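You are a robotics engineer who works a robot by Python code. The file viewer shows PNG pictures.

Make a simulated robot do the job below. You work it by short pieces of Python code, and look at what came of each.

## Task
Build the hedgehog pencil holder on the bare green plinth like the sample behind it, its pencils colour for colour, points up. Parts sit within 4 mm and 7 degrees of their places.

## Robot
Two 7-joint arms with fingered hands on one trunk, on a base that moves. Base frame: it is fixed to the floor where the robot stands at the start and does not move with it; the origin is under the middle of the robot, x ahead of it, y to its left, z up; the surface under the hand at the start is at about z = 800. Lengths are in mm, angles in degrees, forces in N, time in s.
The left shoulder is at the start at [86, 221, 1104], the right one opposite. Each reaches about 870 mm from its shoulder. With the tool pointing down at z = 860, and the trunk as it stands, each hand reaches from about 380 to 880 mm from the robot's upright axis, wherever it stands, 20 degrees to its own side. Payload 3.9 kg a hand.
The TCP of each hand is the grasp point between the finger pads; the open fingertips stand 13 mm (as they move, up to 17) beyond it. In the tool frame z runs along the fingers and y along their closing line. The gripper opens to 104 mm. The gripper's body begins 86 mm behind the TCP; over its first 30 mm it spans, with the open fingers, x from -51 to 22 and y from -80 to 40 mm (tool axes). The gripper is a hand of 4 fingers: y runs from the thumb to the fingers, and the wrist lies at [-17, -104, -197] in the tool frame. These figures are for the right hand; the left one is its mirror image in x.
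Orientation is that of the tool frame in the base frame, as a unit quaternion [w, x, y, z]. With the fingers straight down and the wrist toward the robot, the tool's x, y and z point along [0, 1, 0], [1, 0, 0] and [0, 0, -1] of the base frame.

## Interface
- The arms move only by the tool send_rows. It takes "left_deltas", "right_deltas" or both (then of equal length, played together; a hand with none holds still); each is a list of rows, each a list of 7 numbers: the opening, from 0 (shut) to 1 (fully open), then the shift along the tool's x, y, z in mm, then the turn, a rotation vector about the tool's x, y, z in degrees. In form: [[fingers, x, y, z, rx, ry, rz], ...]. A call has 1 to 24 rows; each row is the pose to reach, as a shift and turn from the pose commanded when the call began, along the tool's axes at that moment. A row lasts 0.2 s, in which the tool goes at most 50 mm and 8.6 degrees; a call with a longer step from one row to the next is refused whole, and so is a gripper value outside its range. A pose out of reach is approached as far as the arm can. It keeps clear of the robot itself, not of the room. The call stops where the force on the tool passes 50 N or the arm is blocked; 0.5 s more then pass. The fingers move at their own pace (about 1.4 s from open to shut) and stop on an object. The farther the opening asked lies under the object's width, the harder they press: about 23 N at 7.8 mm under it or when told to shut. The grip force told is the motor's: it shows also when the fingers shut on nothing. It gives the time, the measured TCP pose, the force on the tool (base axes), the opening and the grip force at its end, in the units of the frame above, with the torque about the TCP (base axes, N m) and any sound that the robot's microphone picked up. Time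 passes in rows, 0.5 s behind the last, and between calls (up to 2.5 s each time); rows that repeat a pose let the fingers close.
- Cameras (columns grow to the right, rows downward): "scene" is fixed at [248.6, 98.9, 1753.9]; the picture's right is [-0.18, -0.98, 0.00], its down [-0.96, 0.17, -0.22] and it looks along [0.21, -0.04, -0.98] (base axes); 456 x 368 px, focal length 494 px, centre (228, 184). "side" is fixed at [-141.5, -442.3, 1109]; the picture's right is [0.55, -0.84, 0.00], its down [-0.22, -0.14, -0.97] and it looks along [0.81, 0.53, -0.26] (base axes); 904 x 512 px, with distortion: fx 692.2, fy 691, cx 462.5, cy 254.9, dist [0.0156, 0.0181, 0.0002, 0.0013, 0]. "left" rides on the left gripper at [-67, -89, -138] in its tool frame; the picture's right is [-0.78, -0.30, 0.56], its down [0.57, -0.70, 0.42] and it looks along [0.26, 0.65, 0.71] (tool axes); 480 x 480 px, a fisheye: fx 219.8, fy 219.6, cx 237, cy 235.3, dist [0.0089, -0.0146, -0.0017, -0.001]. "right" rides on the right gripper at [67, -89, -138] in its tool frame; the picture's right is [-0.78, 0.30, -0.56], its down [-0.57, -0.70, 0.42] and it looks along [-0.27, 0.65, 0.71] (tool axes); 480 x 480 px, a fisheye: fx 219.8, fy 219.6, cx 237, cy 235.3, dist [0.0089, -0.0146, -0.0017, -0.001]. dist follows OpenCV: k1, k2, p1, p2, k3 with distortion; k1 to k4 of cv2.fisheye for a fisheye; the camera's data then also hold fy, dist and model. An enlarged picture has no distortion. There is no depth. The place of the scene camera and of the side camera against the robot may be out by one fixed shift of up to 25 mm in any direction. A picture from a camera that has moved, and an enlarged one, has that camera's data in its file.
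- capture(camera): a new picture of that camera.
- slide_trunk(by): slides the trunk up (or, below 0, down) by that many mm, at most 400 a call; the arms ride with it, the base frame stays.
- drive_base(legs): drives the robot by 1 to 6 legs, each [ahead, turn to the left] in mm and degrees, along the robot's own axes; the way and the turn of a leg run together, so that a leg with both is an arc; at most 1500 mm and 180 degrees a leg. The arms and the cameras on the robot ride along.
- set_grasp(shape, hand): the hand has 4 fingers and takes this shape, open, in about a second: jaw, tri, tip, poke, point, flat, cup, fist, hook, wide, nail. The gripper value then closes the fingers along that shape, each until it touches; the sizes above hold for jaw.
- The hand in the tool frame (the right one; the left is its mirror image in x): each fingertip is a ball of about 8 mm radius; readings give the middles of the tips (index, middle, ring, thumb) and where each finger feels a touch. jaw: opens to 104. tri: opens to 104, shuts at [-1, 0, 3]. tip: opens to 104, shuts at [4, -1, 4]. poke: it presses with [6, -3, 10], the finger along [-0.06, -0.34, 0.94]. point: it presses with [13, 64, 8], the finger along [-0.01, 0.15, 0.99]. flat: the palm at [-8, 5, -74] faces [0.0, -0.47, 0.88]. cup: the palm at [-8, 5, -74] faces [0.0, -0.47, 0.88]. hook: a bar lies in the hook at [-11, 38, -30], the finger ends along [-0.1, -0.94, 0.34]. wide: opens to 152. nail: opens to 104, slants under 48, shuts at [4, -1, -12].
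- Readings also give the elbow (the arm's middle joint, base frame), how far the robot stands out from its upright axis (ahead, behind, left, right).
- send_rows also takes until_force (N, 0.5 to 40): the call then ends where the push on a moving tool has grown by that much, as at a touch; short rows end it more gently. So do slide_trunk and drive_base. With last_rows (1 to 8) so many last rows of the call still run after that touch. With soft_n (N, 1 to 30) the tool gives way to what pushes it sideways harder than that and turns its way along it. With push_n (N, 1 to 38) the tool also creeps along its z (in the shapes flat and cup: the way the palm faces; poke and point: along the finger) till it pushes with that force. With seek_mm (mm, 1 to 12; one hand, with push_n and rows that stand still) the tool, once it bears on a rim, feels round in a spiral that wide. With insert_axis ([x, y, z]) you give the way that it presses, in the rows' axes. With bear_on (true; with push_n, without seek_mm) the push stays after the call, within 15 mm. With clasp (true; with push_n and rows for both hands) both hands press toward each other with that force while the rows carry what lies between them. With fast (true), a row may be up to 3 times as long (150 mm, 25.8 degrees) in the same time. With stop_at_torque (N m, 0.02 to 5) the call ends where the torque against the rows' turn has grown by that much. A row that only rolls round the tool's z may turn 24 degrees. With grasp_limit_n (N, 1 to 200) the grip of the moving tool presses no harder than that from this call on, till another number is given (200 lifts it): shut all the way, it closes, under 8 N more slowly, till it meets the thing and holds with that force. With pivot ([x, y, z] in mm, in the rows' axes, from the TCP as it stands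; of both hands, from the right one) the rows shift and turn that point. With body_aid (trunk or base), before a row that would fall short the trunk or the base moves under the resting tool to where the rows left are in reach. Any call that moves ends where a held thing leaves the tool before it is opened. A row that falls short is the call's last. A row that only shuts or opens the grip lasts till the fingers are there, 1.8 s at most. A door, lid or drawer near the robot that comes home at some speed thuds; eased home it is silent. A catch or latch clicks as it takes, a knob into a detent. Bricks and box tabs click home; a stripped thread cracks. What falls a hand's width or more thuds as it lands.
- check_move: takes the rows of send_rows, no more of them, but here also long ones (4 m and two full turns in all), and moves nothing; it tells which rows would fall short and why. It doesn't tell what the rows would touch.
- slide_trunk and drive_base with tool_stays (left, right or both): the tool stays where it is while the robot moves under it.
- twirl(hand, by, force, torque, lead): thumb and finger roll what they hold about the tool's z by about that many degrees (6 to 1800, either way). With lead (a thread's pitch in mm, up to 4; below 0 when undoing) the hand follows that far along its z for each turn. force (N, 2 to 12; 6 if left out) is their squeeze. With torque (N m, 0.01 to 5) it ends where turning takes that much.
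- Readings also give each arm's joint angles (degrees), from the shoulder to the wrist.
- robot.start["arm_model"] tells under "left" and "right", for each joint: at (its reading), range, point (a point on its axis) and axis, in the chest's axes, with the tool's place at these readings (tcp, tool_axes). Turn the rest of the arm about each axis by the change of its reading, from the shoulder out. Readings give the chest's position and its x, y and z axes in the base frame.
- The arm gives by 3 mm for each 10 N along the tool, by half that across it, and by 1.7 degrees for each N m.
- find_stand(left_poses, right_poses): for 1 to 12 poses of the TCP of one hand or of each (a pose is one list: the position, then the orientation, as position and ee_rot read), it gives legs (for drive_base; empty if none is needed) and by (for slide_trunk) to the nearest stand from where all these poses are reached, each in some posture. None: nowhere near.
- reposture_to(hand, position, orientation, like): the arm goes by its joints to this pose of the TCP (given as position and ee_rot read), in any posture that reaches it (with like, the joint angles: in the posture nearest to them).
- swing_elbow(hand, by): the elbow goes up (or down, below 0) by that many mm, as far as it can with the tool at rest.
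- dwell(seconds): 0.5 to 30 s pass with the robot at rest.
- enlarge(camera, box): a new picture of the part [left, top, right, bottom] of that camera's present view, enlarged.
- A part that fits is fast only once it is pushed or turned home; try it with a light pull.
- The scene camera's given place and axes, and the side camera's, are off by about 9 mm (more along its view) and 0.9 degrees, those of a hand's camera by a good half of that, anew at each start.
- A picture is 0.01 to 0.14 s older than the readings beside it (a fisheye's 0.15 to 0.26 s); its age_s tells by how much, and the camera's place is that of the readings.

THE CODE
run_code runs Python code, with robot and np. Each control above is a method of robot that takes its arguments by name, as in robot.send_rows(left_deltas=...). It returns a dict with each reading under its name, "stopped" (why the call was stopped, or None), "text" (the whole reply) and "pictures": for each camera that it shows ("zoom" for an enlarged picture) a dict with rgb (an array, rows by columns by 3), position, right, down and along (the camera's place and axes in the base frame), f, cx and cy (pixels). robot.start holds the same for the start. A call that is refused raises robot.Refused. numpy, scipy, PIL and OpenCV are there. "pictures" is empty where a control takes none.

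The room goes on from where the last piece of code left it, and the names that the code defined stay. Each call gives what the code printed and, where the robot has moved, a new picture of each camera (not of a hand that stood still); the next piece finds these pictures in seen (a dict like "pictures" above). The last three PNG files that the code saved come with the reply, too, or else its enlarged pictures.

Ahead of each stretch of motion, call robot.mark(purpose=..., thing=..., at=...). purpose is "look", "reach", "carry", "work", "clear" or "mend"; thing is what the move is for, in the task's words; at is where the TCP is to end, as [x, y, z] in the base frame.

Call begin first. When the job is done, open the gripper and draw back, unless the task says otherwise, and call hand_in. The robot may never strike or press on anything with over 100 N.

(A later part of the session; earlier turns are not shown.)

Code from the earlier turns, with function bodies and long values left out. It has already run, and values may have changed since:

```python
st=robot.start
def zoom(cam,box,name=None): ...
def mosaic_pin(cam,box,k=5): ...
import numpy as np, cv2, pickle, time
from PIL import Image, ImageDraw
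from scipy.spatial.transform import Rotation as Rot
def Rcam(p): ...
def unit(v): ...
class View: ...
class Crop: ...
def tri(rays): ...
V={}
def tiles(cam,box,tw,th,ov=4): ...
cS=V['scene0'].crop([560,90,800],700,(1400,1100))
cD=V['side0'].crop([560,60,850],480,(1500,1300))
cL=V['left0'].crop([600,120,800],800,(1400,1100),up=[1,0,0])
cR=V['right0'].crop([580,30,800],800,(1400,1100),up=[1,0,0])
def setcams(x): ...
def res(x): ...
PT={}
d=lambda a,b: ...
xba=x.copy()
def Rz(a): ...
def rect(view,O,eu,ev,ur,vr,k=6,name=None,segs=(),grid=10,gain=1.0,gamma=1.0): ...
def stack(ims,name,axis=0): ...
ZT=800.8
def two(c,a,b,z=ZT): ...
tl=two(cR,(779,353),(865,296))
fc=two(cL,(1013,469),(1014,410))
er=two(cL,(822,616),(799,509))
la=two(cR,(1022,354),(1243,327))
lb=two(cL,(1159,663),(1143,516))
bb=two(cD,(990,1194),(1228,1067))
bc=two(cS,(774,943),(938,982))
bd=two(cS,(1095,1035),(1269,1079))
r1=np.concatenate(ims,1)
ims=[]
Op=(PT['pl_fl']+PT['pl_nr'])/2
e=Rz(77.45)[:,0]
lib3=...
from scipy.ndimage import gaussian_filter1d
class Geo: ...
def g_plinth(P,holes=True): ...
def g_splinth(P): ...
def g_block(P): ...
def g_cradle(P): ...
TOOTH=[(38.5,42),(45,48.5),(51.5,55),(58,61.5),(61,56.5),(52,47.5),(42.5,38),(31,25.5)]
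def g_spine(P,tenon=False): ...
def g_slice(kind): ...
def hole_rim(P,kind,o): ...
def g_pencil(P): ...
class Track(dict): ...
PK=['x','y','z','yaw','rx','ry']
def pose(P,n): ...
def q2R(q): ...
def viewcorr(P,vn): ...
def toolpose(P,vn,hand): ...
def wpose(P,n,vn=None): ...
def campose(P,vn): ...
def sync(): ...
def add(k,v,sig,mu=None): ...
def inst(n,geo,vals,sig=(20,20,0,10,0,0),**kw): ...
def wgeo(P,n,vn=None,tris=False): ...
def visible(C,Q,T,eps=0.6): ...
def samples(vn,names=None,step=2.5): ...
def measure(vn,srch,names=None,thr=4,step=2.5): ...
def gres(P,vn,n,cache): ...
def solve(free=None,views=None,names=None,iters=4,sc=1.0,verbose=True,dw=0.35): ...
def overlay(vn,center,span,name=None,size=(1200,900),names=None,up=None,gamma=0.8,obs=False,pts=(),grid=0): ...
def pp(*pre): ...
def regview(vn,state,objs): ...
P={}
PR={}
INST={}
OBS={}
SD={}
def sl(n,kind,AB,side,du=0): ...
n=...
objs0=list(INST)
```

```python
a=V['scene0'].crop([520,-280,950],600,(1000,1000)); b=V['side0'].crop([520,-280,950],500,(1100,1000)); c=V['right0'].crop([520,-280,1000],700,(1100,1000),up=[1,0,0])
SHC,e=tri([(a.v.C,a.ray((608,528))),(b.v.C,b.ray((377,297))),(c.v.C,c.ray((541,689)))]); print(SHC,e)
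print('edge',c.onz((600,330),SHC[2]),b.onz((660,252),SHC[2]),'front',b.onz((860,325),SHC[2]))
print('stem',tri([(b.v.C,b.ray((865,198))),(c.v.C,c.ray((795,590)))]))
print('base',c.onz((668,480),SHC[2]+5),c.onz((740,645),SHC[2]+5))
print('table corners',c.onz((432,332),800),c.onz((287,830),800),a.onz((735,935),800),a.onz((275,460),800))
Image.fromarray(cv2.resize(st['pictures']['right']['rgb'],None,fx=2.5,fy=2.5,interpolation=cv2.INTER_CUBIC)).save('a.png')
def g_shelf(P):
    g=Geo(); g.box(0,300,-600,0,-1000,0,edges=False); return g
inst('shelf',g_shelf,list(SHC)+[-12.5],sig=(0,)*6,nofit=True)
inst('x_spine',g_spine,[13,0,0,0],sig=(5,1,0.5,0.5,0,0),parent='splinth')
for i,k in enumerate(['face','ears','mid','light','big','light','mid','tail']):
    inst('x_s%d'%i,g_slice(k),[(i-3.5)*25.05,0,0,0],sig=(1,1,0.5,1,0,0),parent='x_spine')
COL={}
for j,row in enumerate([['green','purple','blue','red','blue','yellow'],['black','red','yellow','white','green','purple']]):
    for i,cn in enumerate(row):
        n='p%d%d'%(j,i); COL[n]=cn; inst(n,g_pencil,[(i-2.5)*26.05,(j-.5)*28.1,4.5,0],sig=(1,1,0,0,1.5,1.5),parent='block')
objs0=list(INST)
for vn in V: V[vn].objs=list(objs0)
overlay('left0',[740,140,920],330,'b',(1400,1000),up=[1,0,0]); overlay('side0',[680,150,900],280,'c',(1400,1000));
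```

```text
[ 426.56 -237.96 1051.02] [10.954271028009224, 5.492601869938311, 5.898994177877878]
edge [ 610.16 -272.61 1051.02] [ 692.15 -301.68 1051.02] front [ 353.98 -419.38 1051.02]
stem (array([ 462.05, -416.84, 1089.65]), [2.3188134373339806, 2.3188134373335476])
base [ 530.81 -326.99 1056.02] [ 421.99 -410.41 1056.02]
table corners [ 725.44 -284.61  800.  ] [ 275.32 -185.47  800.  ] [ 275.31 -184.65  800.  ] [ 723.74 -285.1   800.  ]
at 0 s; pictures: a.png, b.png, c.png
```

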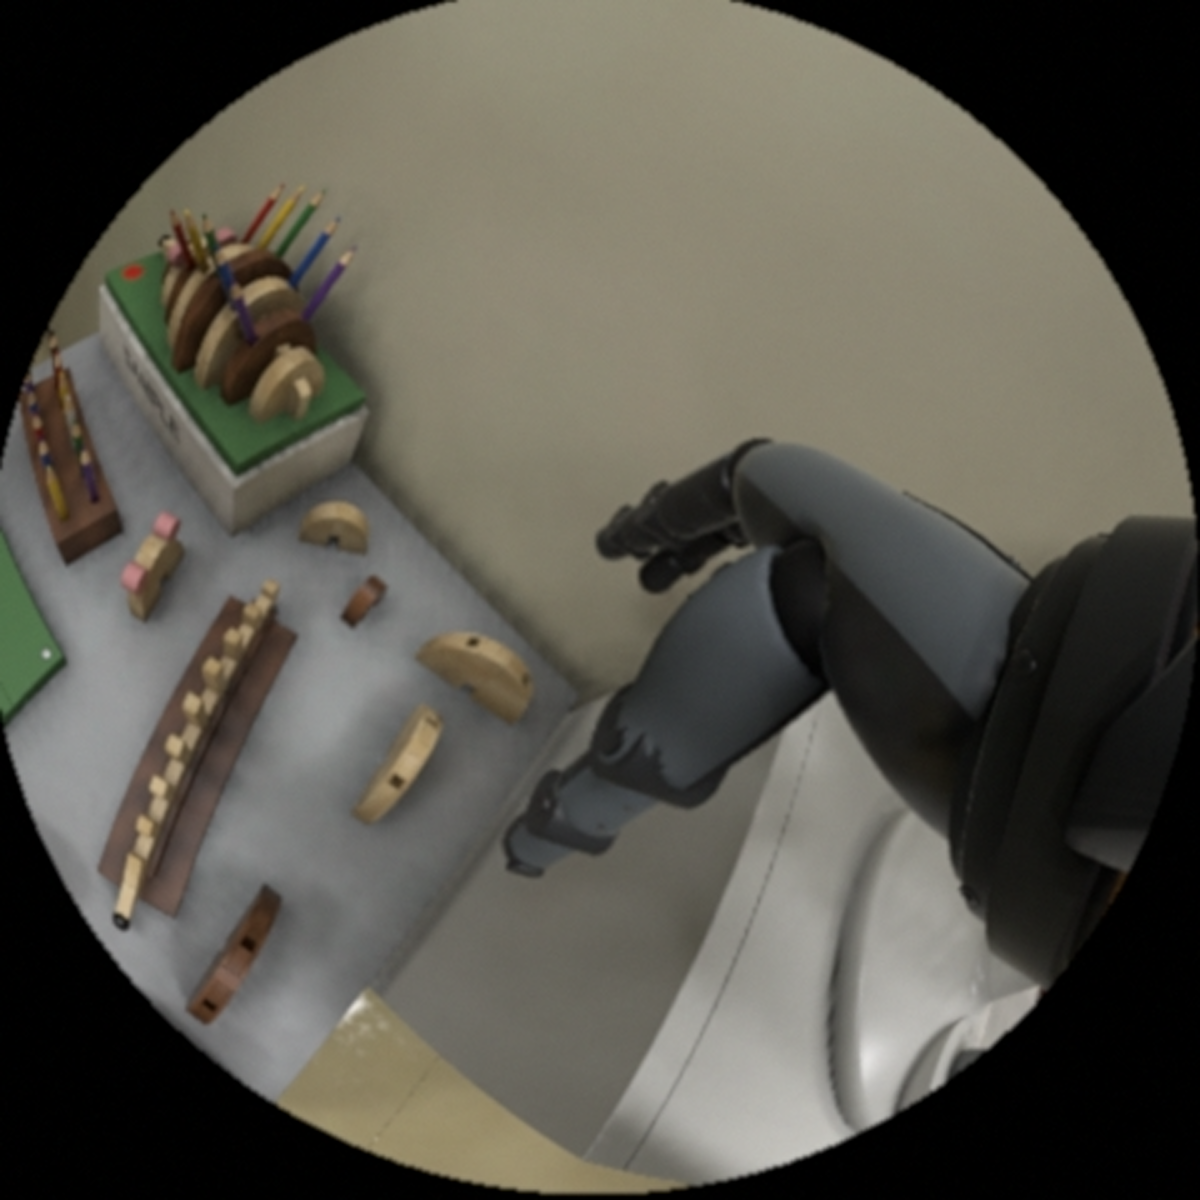

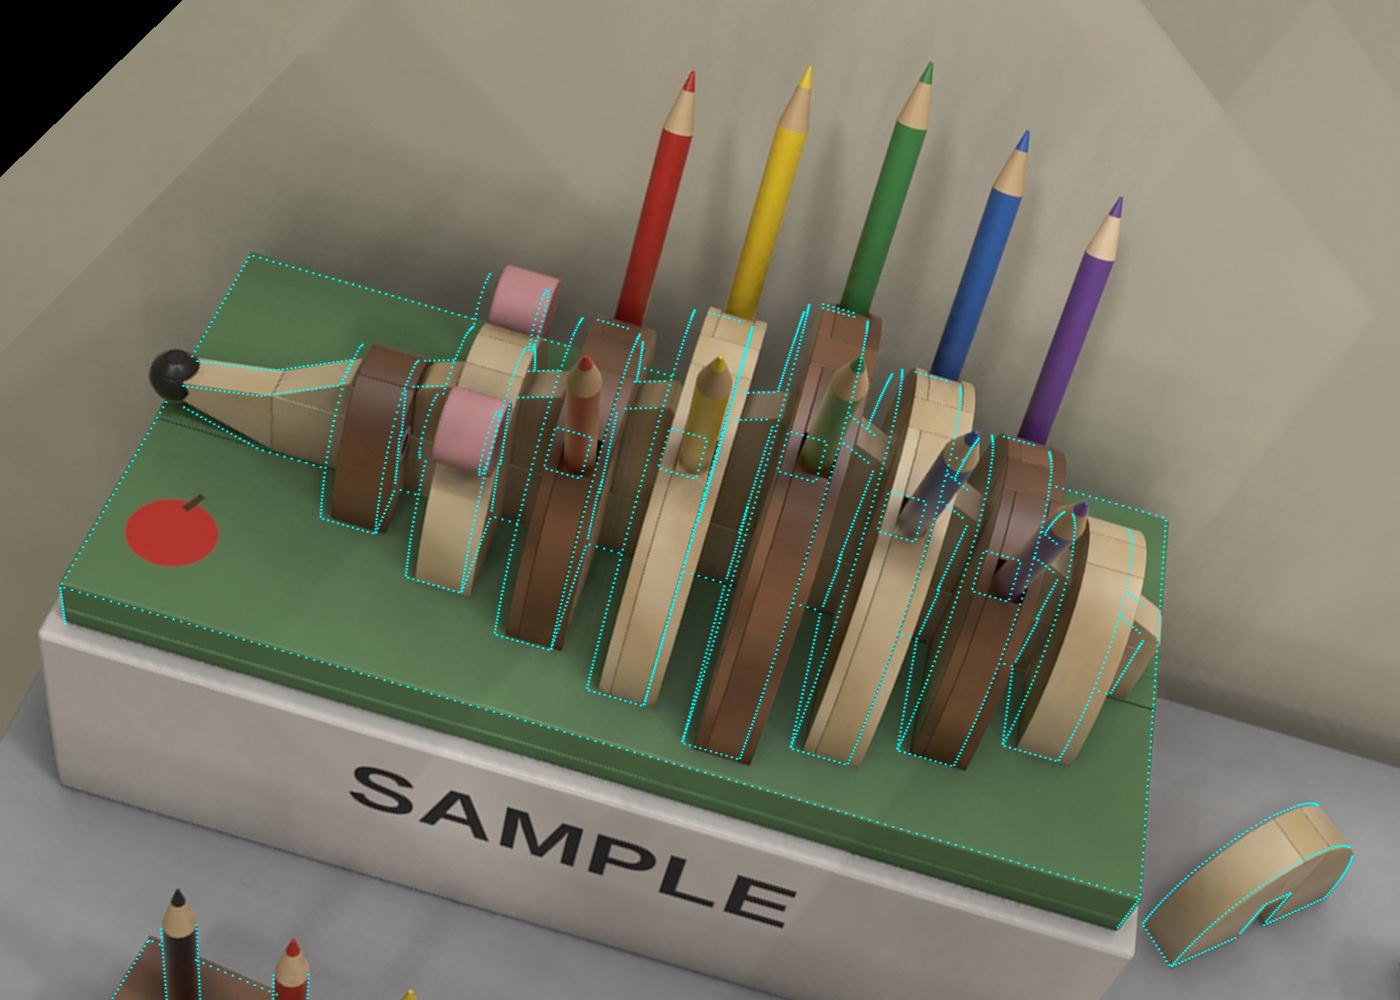

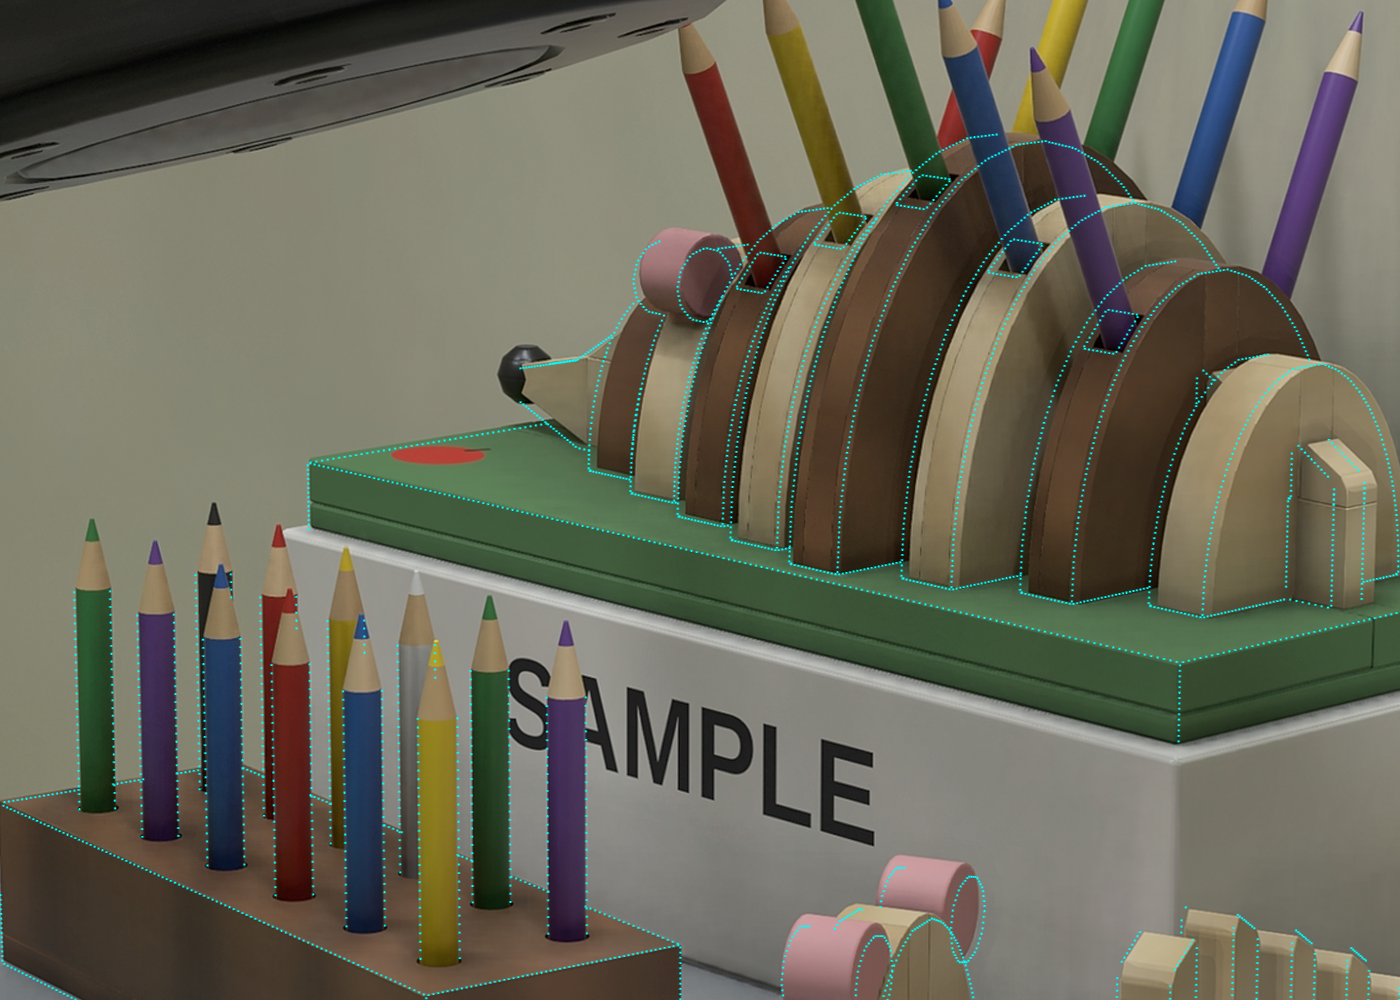

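```python
print(tri([(a.v.C,a.ray((608,528))),(b.v.C,b.ray((377,297)))]),tri([(c.v.C,c.ray((541,689))),(b.v.C,b.ray((377,297)))]))
Q=tri([(a.v.C,a.ray((608,528))),(b.v.C,b.ray((377,297)))])[0]
for k,v in zip('xyz',Q): add('shelf.'+k,v,0)
add('x_spine.x',15.7,5); P['big.a']=55.5; P['big.h']=83; P['big.y0']=22; P['ear.z']=47.5; P['ear.y']=20
for i in range(2,7):
    k=INST['x_s%d'%i]; kind=['mid','light','big','light','mid'][i-2]; r=hole_rim(P,kind,0)
    for sg in(-1,1):
        bt=r-25*np.array([np.sin(np.radians(20)),np.cos(np.radians(20))])
        inst('x_p%d%s'%(i,'n' if sg<0 else 'f'),g_pencil,[0,sg*bt[0],bt[1],0,-sg*20,0],sig=(1,4,0,0,4,1),parent='x_s%d'%i)
objs0=list(INST)
for vn in V: V[vn].objs=list(objs0)
t0=time.time()
for s in (2.0,1.3,0.9):
    for vn in V: measure(vn,s)
    solve(iters=3,sc=1.5 if s>1 else 1)
    print(time.time()-t0)
pp('scene','side','left','right','sh','ZT','pl','bl','cr','sp','sl','ear','ho','pe','face','ears','mid','light','big','tail',*objs0)
overlay('left0',[740,140,920],330,'b',(1400,1000),up=[1,0,0]); overlay('side0',[520,0,830],420,'c',(1500,1100));
```

```text
(array([ 425.24, -240.2 , 1053.77]), [8.04387249916029, 8.043872499160223]) (array([ 427.55, -231.9 , 1049.22]), [0.10847842926703624, 0.10847842926699237])
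n 12853 par 268 median |r| {'scene0': 0.083, 'side0': 0.067, 'left0': 0.096, 'right0': 0.109}
11.051363468170166
n 12880 par 268 median |r| {'scene0': 0.068, 'side0': 0.054, 'left0': 0.088, 'right0': 0.092}
21.335424661636353
n 12868 par 268 median |r| {'scene0': 0.062, 'side0': 0.051, 'left0': 0.08, 'right0': 0.081}
33.1484899520874
scene c0=0.04(0.05) c1=0.30(0.05) c2=-0.27(0.17) c3=-0.67(3.12) c4=-0.39(3.12) c5=1.60(3.79)
side c0=0.17(0.01) c1=-0.32(0.16) c2=-0.60(0.05) c3=-0.89(2.96) c4=-0.20(3.31) c5=-1.04(3.78)
left c0=0.07(0.12) c1=0.23(0.11) c2=0.26(0.14) c3=3.72(1.59) c4=0.67(1.54) c5=2.43(2.13)
right c0=-0.26(0.12) c1=-0.13(0.11) c2=-0.22(0.14) c3=0.09(1.57) c4=-3.29(1.54) c5=-4.69(2.11)
sh 0=-1.03(3.74) 1=10.48(3.53) 2=-1.26(3.82)
ZT =801.72(2.06)
pl L=259.94(0.67) W=119.93(0.31) H=15.50(2.00) mw=10.04(0.13) a0=-80.71(0.38) a1=-19.75(0.31) b0=69.27(0.34) b1=100.27(0.38)
bl L=163.95(0.43) W=55.91(0.17) H=33.76(0.12)
cr L=220.67(0.59) W=60.50(0.19) H=4.13(0.22)
sp t=8.89(0.05) hb=19.85(0.18) p=25.02(0.07) w=14.66(0.09) u0=-115.75(0.49) u1=106.53(0.29) h0a=37.74(0.49) h0b=41.52(0.49) h1a=45.17(0.48) h1b=48.37(0.48) h2a=52.02(0.50) h2b=55.24(0.51) h3a=58.88(0.51) h3b=62.03(0.54) h4a=61.23(0.52) h4b=56.89(0.53) h5a=51.57(0.53) h5b=47.32(0.54) h6a=41.93(0.50) h6b=37.35(0.52) h7a=31.19(0.38) h7b=25.89(0.36)
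sl t=13.89(0.04) w=9.64(0.12) hs=20.12(0.15)
ear y=21.26(0.19) z=47.27(0.22) r=8.67(0.14)
ho w=7.86(0.10) x=8.08(0.10) an=20.00(0.00)
pe r=3.48(0.02) L=90.00(0.00) c=14.00(0.00)
face a=19.83(0.17) h=38.02(0.28)
ears a=30.91(0.13) h=51.78(0.23)
mid a=38.90(0.11) h=61.88(0.18) y0=21.63(0.10)
light a=46.95(0.14) h=71.81(0.21) y0=21.04(0.11)
big a=54.86(0.17) h=81.81(0.23) y0=20.40(0.13)
tail a=28.91(0.11) h=45.81(0.18)
plinth x=470.90(1.87) y=205.70(1.55) z=817.26(2.05) yaw=-102.64(0.17)
splinth x=749.20(1.95) y=143.52(1.69) z=887.06(1.98) yaw=-102.60(0.17)
block x=604.73(1.88) y=186.35(1.57) yaw=-109.85(0.18)
cradle x=513.67(1.82) y=-46.32(1.51) yaw=6.65(0.18)
spine x=528.97(1.82) y=-44.50(1.52) z=15.42(0.17) yaw=6.67(0.17) rx=-0.05(0.10) ry=0.00(0.05)
s_tail x=709.57(1.90) y=-38.20(1.64) yaw=27.09(0.28)
s_face x=677.76(1.91) y=-89.80(1.62) yaw=-97.50(0.33)
s_ears x=591.52(1.82) y=47.84(1.52) yaw=-79.21(0.21)
s_LA x=671.63(1.98) y=-192.13(1.70) yaw=-2.00(0.21)
s_LB x=584.22(1.92) y=-169.04(1.61) yaw=-92.97(0.19)
s_BB x=409.40(1.88) y=-130.20(1.58) yaw=82.94(0.18)
s_C x=362.58(1.83) y=21.53(1.55) yaw=-13.26(0.20)
s_D x=319.72(1.91) y=-126.37(1.64) yaw=-13.48(0.20)
shelf x=425.24(0.00) y=-240.20(0.00) z=1053.77(0.00) yaw=-12.50(0.00)
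x_spine x=15.42(0.12) y=-0.04(0.12) z=0.47(0.14) yaw=-0.04(0.06)
x_s0 x=-87.54(0.28) y=0.03(0.26) z=-0.03(0.25) yaw=0.27(0.61)
x_s1 x=-62.50(0.19) y=0.06(0.18) z=0.08(0.21) yaw=0.11(0.21)
x_s2 x=-37.47(0.15) y=0.04(0.15) z=0.11(0.18) yaw=0.08(0.17)
x_s3 x=-12.46(0.11) y=0.07(0.14) z=0.17(0.18) yaw=0.01(0.14)
x_s4 x=12.59(0.10) y=0.01(0.13) z=0.15(0.16) yaw=0.01(0.10)
x_s5 x=37.56(0.13) y=0.09(0.14) z=0.14(0.16) yaw=0.00(0.11)
x_s6 x=62.59(0.19) y=0.03(0.14) z=0.14(0.16) yaw=0.02(0.14)
x_s7 x=87.60(0.25) y=0.08(0.16) z=0.37(0.17) yaw=0.10(0.19)
p00 x=-65.06(0.60) y=-14.02(0.48) z=4.50(0.00) rx=0.01(0.50) ry=-0.09(0.62)
p01 x=-38.96(0.55) y=-14.04(0.46) z=4.50(0.00) rx=-0.03(0.48) ry=-0.21(0.58)
p02 x=-12.93(0.54) y=-14.04(0.49) z=4.50(0.00) rx=0.15(0.52) ry=-0.09(0.56)
p03 x=13.16(0.47) y=-13.96(0.46) z=4.50(0.00) rx=0.28(0.49) ry=-0.11(0.50)
p04 x=39.19(0.47) y=-14.00(0.43) z=4.50(0.00) rx=0.08(0.45) ry=-0.29(0.47)
p05 x=65.02(0.42) y=-14.16(0.43) z=4.50(0.00) rx=-0.02(0.44) ry=-0.03(0.42)
p10 x=-65.29(0.63) y=14.05(0.53) z=4.50(0.00) rx=-0.17(0.56) ry=-0.01(0.64)
p11 x=-39.01(0.59) y=14.06(0.52) z=4.50(0.00) rx=0.07(0.52) ry=-0.05(0.58)
p12 x=-12.97(0.49) y=13.99(0.55) z=4.50(0.00) rx=0.06(0.55) ry=-0.02(0.50)
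p13 x=13.14(0.46) y=13.87(0.58) z=4.50(0.00) rx=0.06(0.57) ry=-0.08(0.49)
p14 x=39.14(0.52) y=13.94(0.47) z=4.50(0.00) rx=-0.05(0.48) ry=-0.16(0.50)
p15 x=64.93(0.48) y=14.12(0.44) z=4.50(0.00) rx=0.14(0.46) ry=0.00(0.46)
x_p2n x=0.19(0.45) y=-12.81(0.72) z=27.61(0.00) rx=22.57(0.85) ry=-0.34(0.50)
x_p2f x=-0.09(0.46) y=12.24(1.09) z=27.61(0.00) rx=-23.49(0.99) ry=0.12(0.49)
x_p3n x=0.07(0.48) y=-13.10(0.61) z=39.37(0.00) rx=23.40(0.59) ry=-0.14(0.49)
x_p3f x=-0.07(0.40) y=12.93(0.99) z=39.37(0.00) rx=-23.60(0.93) ry=0.01(0.45)
x_p4n x=0.02(0.46) y=-13.16(0.62) z=50.73(0.00) rx=23.79(0.60) ry=-0.11(0.49)
x_p4f x=-0.09(0.40) y=13.34(0.73) z=50.73(0.00) rx=-23.72(0.74) ry=0.02(0.45)
x_p5n x=0.01(0.41) y=-12.92(0.55) z=39.37(0.00) rx=23.60(0.53) ry=-0.00(0.43)
x_p5f x=-0.11(0.38) y=12.59(0.76) z=39.37(0.00) rx=-23.76(0.76) ry=0.07(0.43)
x_p6n x=0.09(0.43) y=-11.91(0.47) z=27.61(0.00) rx=23.86(0.45) ry=-0.03(0.45)
x_p6f x=-0.00(0.35) y=11.67(0.75) z=27.61(0.00) rx=-23.91(0.73) ry=-0.01(0.39)
at 0 s; pictures: b.png, c.png
```

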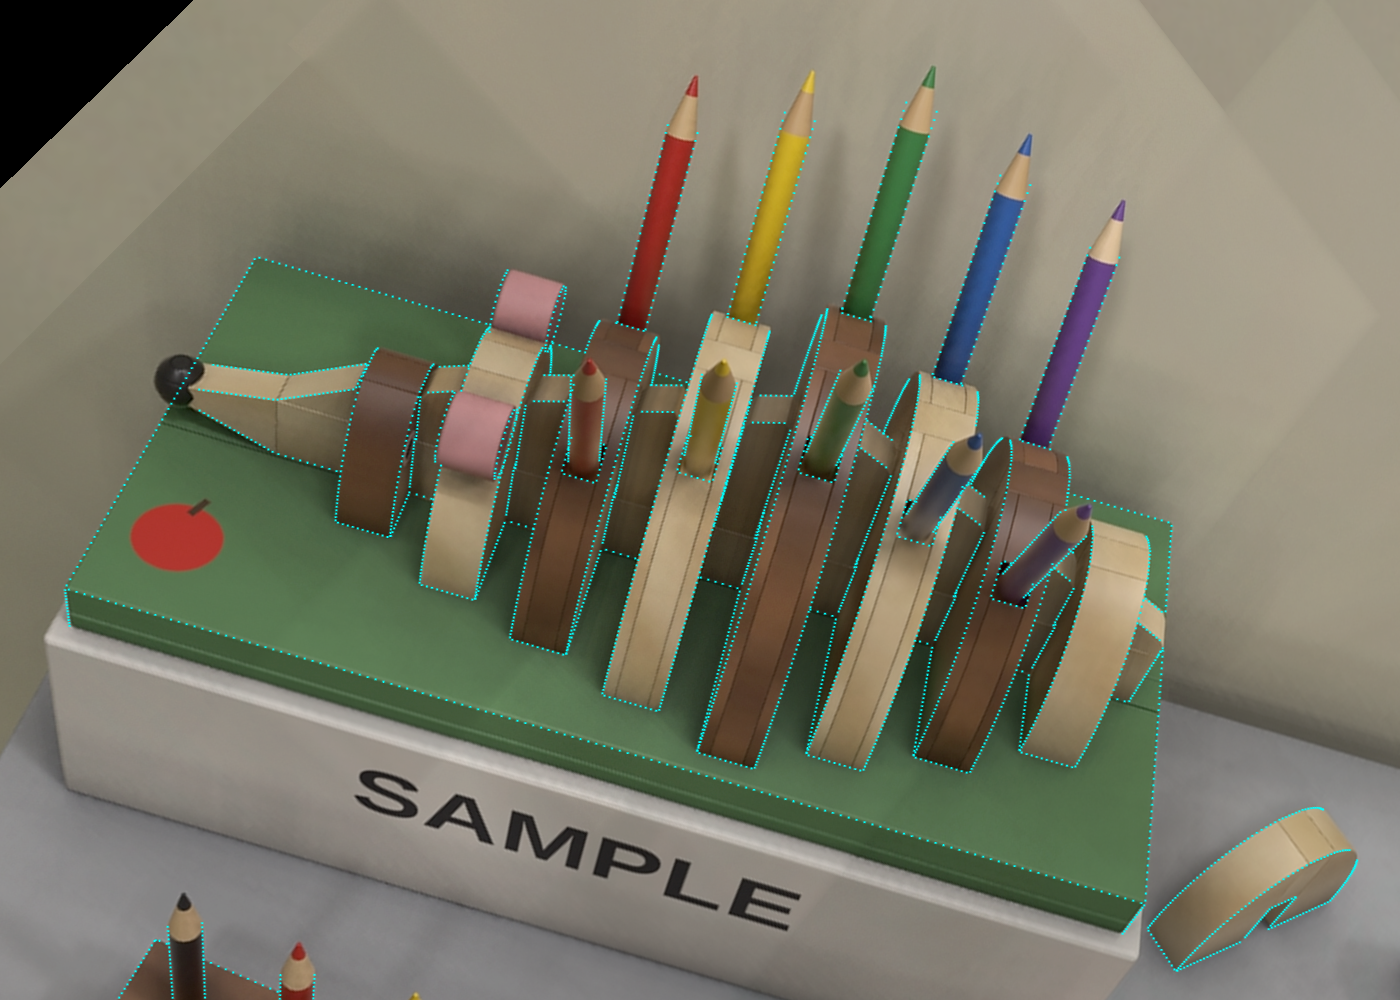

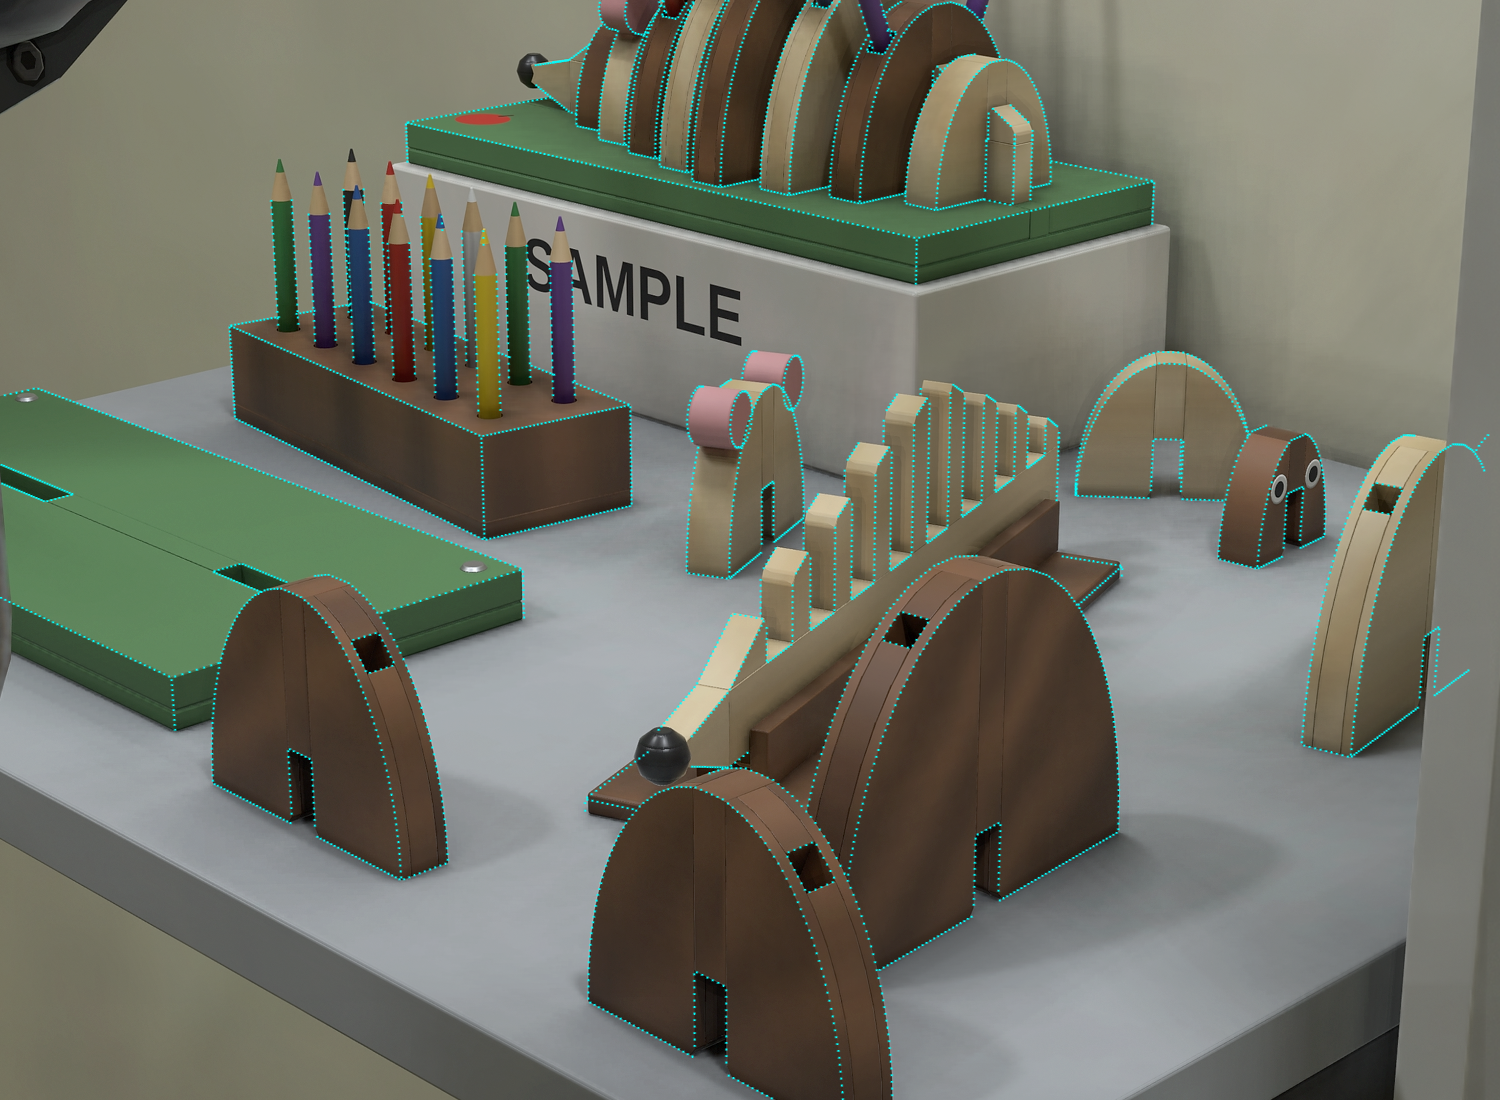

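```python
for k,v in zip('xyz',[427.5,-232,1049.5]): add('shelf.'+k,v,0)
add('ho.an',24,0); add('pl.H',16,0)
lib4=r'''
AM={h:{k:np.array(v,float) for k,v in robot.start['arm_model'][h].items()} for h in('left','right')}
def skew(a): return np.array([[0,-a[2],a[1]],[a[2],0,-a[0]],[-a[1],a[0],0]])
for h in AM:
    AM[h]['K']=[skew(unit(a)) for a in AM[h]['axis']]; AM[h]['K2']=[k@k for k in AM[h]['K']]
def fk(h,q,cz=1097):
    m=AM[h]; R=np.eye(3); t=np.array([0,0,cz],float); pts=[]; ax=[]
    for i in range(7):
        p=m['point'][i]; pts.append(R@p+t); ax.append(R@m['axis'][i])
        a=np.radians(q[i]-m['at'][i]); Ri=np.eye(3)+np.sin(a)*m['K'][i]+(1-np.cos(a))*m['K2'][i]
        t=t+R@(p-Ri@p); R=R@Ri
    return R@m['tool_axes'].T,R@m['tcp']+t,np.array(pts),np.array(ax)
def rv(R): return Rot.from_matrix(R).as_rotvec()
def ik(h,R,t,q0,cz=1097,n=40,pull=0.0):
    q=np.array(q0,float); lo,hi=AM[h]['range'].T
    for it in range(n):
        Rc,tc,pts,ax=fk(h,q,cz); e=np.r_[(t-tc)/300,rv(R@Rc.T)]
        J=np.vstack([np.cross(ax,tc-pts).T/300,ax.T]); Ji=J.T@np.linalg.inv(J@J.T+1e-4*np.eye(6)); dq=Ji@e
        if pull:
            u=(q-(lo+hi)/2)/((hi-lo)/2); dq+=(np.eye(7)-Ji@J)@(-pull*u**5)
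        dq=np.degrees(dq); dq*=min(1,15/max(np.abs(dq).max(),1e-9)); q=np.clip(q+dq,lo+1,hi-1)
        if not pull and np.linalg.norm(e)<1e-4: break
    Rc,tc,pts,ax=fk(h,q,cz)
    return q,np.linalg.norm(t-tc)+np.linalg.norm(rv(R@Rc.T))*300,pts
def Rtool(psi,lean=0,tilt=0):
    """tool y at yaw psi, z down; lean about tool y, tilt about tool x"""
    return Rz(psi)@np.array([[0,1,0],[1,0,0],[0,0,-1.]])@Rot.from_euler('y',lean,degrees=True).as_matrix()@Rot.from_euler('x',tilt,degrees=True).as_matrix()
def R2q(R):
    q=Rot.from_matrix(R).as_quat(); return [q[3],q[0],q[1],q[2]]
def shelfdist(X):
    L=(np.atleast_2d(X)-np.array([427.5,-232,1049.5]))@Rz(-12.5)
    d=np.maximum(np.stack([-L[:,0],L[:,1],L[:,2]],1),0); return np.linalg.norm(d,axis=1)
def walldist(X): return -((np.atleast_2d(X)-np.array([728,-285,0]))@Rz(-12.5))[:,0]
def armclear(h,R,t,pts):
    el,wr=pts[3],pts[5]; s=np.linspace(0,1,15)[:,None]; m=1 if h=='right' else -1
    cam=t+R@np.array([67*m,-89,-138]); palm=t+R@np.array([-14*m,-20,-100])
    return dict(fore=shelfdist(el+(wr-el)*s).min(),hand=shelfdist(palm+(wr-palm)*s).min(),cam=shelfdist(cam)[0])
'''
open('lib4.py','w').write(lib4); exec(lib4)
print(fk('left',st['left_joint angles'])[1:3]); print(fk('right',st['right_joint angles'])[2])
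def delta(h,R,t,S=None,g=1):
    S=S or st; R0=q2R(S[h+'_ee_rot']); t0=np.array(S[h+'_position'])
    return [g]+list(R0.T@(np.array(t)-t0))+list(np.degrees(rv(R0.T@R)))
def chk(h,poses,S=None):
    r=robot.check_move(**{h+'_deltas':[[float(x) for x in delta(h,R,t,S)] for R,t in poses]}); return r
r=chk('right',[(Rtool(50),[540,-80,1000]),(Rtool(96.7),[520,-45,920]),(Rtool(96.7),[520,-45,860]),(Rtool(96.7),[520,-45,920]),(Rtool(-12.6),[470,200,900]),(Rtool(-12.6),[470,200,860])])
print(r)
print(robot.find_stand(right_poses=[[320,-126,860]+R2q(Rtool(-13.5)),[362,21,860]+R2q(Rtool(-13.5))]))
```

```text
(array([ 540.99,  271.02, 1121.38]), array([[  69.8 ,  153.5 , 1097.1 ],
       [  85.7 ,  220.8 , 1104.3 ],
       [ 123.94,  298.18, 1095.28],
       [ 235.4 ,  469.74, 1092.14],
       [ 303.72,  410.44, 1160.03],
       [ 436.45,  288.06, 1317.88],
       [ 469.58,  288.  , 1274.01]]))
[[  69.8  -153.6  1097.1 ]
 [  90.3  -217.1  1116.5 ]
 [ 125.46 -292.98 1139.69]
 [ 233.28 -456.31 1199.35]
 [ 311.11 -374.93 1209.74]
 [ 469.19 -198.07 1244.8 ]
 [ 502.33 -198.02 1200.86]]
{'stopped': None, 'text': 'every row is in reach\nright fingertips at the last pose, as now bent (base frame): [[532.0, 199.0, 856.0], [528.0, 176.0, 855.0], [521.0, 153.0, 859.0], [413.0, 213.0, 858.0]]', 'every row is in reach': '', 'right fingertips at the last pose, as now bent (base frame)': [[532.0, 199.0, 856.0], [528.0, 176.0, 855.0], [521.0, 153.0, 859.0], [413.0, 213.0, 858.0]], 'pictures': {}}
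{'stopped': None, 'text': 'legs: [[-75.0, 0.0]]\nby: 0.0', 'legs': [[-75.0, 0.0]], 'by': 0.0, 'pictures': {}}
at 0 s; pictures: scene, side
```

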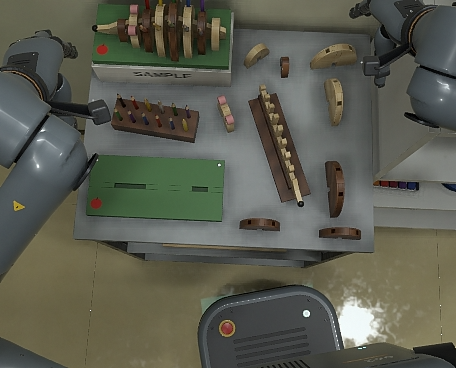

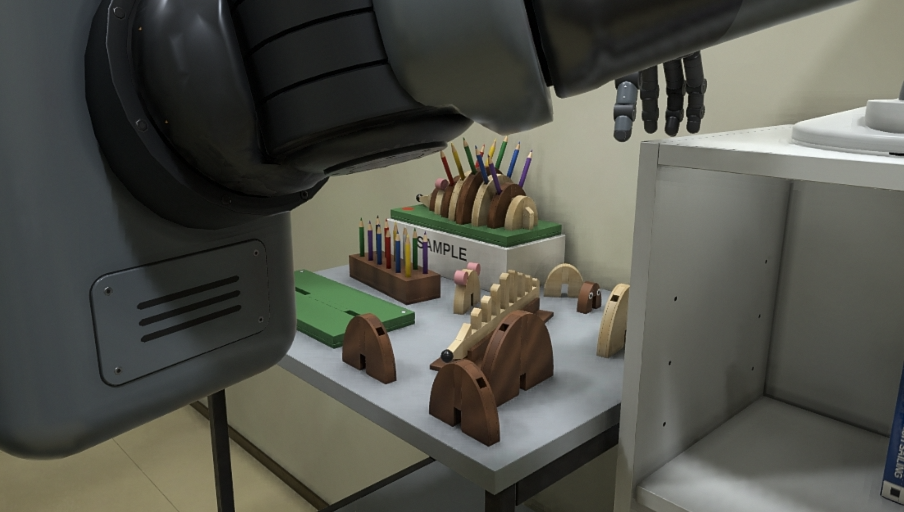

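```python
def family(h,R,t,cz,n=14,seed=0):
    rng=np.random.default_rng(seed); lo,hi=AM[h]['range'].T; out=[]
    for i in range(n):
        q0=np.clip(AM[h]['at']+rng.normal(0,1,7)*np.array([35,25,35,15,45,20,50]),lo+5,hi-5)
        q,e,pts=ik(h,R,np.array(t,float),q0,cz)
        if e<1: out.append((np.minimum(q-lo,hi-q).min(),q,pts,armclear(h,R,np.array(t,float),pts)))
    return out
ZT=P['ZT']
def top(n): return np.array([P[n+'.x'],P[n+'.y'],ZT+P[INST[n]['kind']+'.h']-2])
Rp,tp=wpose(P,'plinth')
cases=[('spine',[520,-45.5,860],[96.7,-83.3])]
for n in ['s_face','s_ears','s_tail','s_C','s_D','s_LA','s_LB','s_BB']:
    y=P[n+'.yaw']; cases.append((n,top(n),[(y+90)%180-90,((y+90)%180-90+360)%360-180]))
cases+= [('slot0',tp+Rp@[-72,0,45],[77.4,-102.6]),('slot7',tp+Rp@[103,0,50],[77.4,-102.6]),('spineP',tp+Rp@[5,0,45],[-12.6,167.4])]
t0=time.time()
for n,t,ps in cases:
    for h in('left','right'):
        for psi in ps:
            s=''
            for cz in(1097,1200,1300):
                f=family(h,Rtool(psi),t,cz)
                if not f: s+=' | %-34s'%'-'; continue
                b_=max(f,key=lambda x:min(x[0],30)+min(x[3]['fore'],90)*0.5)
                s+=' | mar %3.0f fore %3.0f hand %3.0f cam %3.0f'%(b_[0],b_[3]['fore'],b_[3]['hand'],b_[3]['cam'])
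            print('%-7s %-5s %6.1f'%(n,h,psi),s)
print(time.time()-t0)
```

```text
spine   left    96.7  | -                                  | -                                  | mar   7 fore  98 hand  98 cam 140
spine   left   -83.3  | mar  37 fore 306 hand 226 cam 268 | mar  43 fore 306 hand 226 cam 268 | mar  48 fore 306 hand 226 cam 268
spine   right   96.7  | mar  34 fore  51 hand 109 cam  96 | mar  33 fore  72 hand 109 cam  96 | mar  26 fore  86 hand 109 cam  96
spine   right  -83.3  | mar   9 fore 208 hand 216 cam 308 | mar   5 fore  95 hand 216 cam 308 | mar   9 fore 126 hand 216 cam 308
s_face  left    82.5  | -                                  | -                                  | -                                 
s_face  left   -97.5  | -                                  | -                                  | -                                 
s_face  right   82.5  | mar  33 fore  25 hand  90 cam  99 | mar  34 fore  47 hand  90 cam  99 | -                                 
s_face  right  -97.5  | mar  21 fore 138 hand 212 cam 287 | -                                  | -                                 
s_ears  left   -79.2  | mar  39 fore 411 hand 333 cam 364 | mar  47 fore 411 hand 333 cam 364 | mar  50 fore 411 hand 333 cam 364
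s_ears  left   100.8  | mar   2 fore 206 hand 206 cam 253 | mar   7 fore 206 hand 206 cam 253 | mar  16 fore 206 hand 206 cam 253
s_ears  right  -79.2  | mar  24 fore 222 hand 322 cam 417 | mar  21 fore 221 hand 322 cam 417 | -                                 
s_ears  right  100.8  | mar  36 fore  63 hand 219 cam 200 | mar  40 fore  98 hand 219 cam 200 | mar  39 fore 128 hand 219 cam 200
s_tail  left    27.1  | mar  31 fore 197 hand 197 cam 142 | mar  31 fore 197 hand 197 cam 142 | -                                 
s_tail  left  -152.9  | -                                  | -                                  | -                                 
s_tail  right   27.1  | mar  30 fore  85 hand 171 cam 245 | mar  32 fore  98 hand 171 cam 245 | mar  40 fore 108 hand 171 cam 245
s_tail  right -152.9  | -                                  | -                                  | -                                 
s_C     left   -13.3  | mar   6 fore 336 hand 284 cam 267 | mar   7 fore 336 hand 284 cam 267 | mar  23 fore 336 hand 284 cam 267
s_C     left   166.7  | mar   3 fore 216 hand 216 cam 301 | mar  12 fore 216 hand 216 cam 301 | mar  20 fore 216 hand 216 cam 301
s_C     right  -13.3  | mar   1 fore  52 hand 260 cam 365 | mar  11 fore  91 hand 260 cam 365 | mar  26 fore 306 hand 260 cam 365
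s_C     right  166.7  | mar  29 fore  93 hand 249 cam 168 | mar  38 fore  91 hand 249 cam 168 | mar  34 fore 104 hand 249 cam 168
s_D     left   -13.5  | mar   9 fore 252 hand 175 cam 219 | mar  18 fore 252 hand 175 cam 219 | mar  31 fore 252 hand 175 cam 219
s_D     left   166.5  | mar  12 fore  66 hand  66 cam 150 | mar  20 fore  66 hand  66 cam 150 | mar  26 fore  66 hand  66 cam 150
s_D     right  -13.5  | -                                  | -                                  | mar  11 fore 237 hand 162 cam 262
s_D     right  166.5  | mar  11 fore  64 hand  98 cam  42 | mar  17 fore  72 hand  98 cam  42 | mar  28 fore  79 hand  98 cam  42
s_LA    left    -2.0  | mar  25 fore  91 hand  91 cam  10 | mar  15 fore  91 hand  91 cam  10 | -                                 
s_LA    left   178.0  | -                                  | -                                  | -                                 
s_LA    right   -2.0  | mar  32 fore  44 hand  59 cam 141 | mar  36 fore  48 hand  59 cam 141 | mar  35 fore  53 hand  59 cam 141
s_LA    right  178.0  | -                                  | -                                  | -                                 
s_LB    left    87.0  | -                                  | -                                  | -                                 
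s_LB    left   -93.0  | mar  36 fore 202 hand 117 cam 172 | mar  31 fore 202 hand 117 cam 172 | mar  20 fore 202 hand 117 cam 172
s_LB    right   87.0  | mar  35 fore  19 hand   9 cam   0 | mar  31 fore  19 hand   9 cam   0 | mar  42 fore  19 hand   9 cam   0
s_LB    right  -93.0  | mar  16 fore 140 hand 113 cam 194 | mar  11 fore  97 hand 113 cam 194 | mar  15 fore 105 hand 113 cam 194
s_BB    left    82.9  | -                                  | -                                  | -                                 
s_BB    left   -97.1  | mar  28 fore 206 hand 120 cam 212 | mar  33 fore 206 hand 120 cam 212 | mar  41 fore 206 hand 120 cam 212
s_BB    right   82.9  | mar   5 fore  31 hand  21 cam  98 | mar  10 fore  31 hand  21 cam  98 | mar  40 fore  31 hand  20 cam  98
s_BB    right  -97.1  | mar   1 fore  96 hand 127 cam 190 | mar   4 fore 106 hand 127 cam 190 | mar   4 fore 133 hand 127 cam 190
slot0   left    77.4  | mar   9 fore 410 hand 410 cam 420 | mar  15 fore 410 hand 410 cam 420 | mar  20 fore 410 hand 410 cam 420
slot0   left  -102.6  | mar  34 fore 614 hand 530 cam 610 | mar  43 fore 614 hand 530 cam 610 | mar  49 fore 614 hand 530 cam 610
slot0   right   77.4  | mar  35 fore 168 hand 406 cam 436 | mar  29 fore 157 hand 406 cam 436 | mar  20 fore 206 hand 406 cam 436
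slot0   right -102.6  | -                                  | -                                  | -                                 
slot7   left    77.4  | -                                  | mar   1 fore 240 hand 240 cam 245 | mar   4 fore 240 hand 240 cam 245
slot7   left  -102.6  | mar  21 fore 440 hand 356 cam 439 | mar  27 fore 440 hand 356 cam 439 | mar  37 fore 440 hand 356 cam 439
slot7   right   77.4  | mar  27 fore 107 hand 232 cam 273 | mar  31 fore 127 hand 232 cam 273 | mar  30 fore 156 hand 232 cam 273
slot7   right -102.6  | mar   1 fore 324 hand 360 cam 423 | mar   4 fore 181 hand 360 cam 423 | -                                 
spineP  left   -12.6  | mar   9 fore 473 hand 452 cam 391 | mar  12 fore 475 hand 452 cam 391 | mar  26 fore 475 hand 452 cam 391
spineP  left   167.4  | mar   1 fore 415 hand 415 cam 499 | mar   2 fore 415 hand 415 cam 499 | mar  12 fore 415 hand 415 cam 499
spineP  right  -12.6  | mar  32 fore 200 hand 424 cam 518 | mar  26 fore 168 hand 424 cam 518 | mar  18 fore 196 hand 424 cam 518
spineP  right  167.4  | mar  13 fore 205 hand 446 cam 365 | -                                  | -                                 
44.76721429824829
at 0 s; pictures: none, as the robot has not moved
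```

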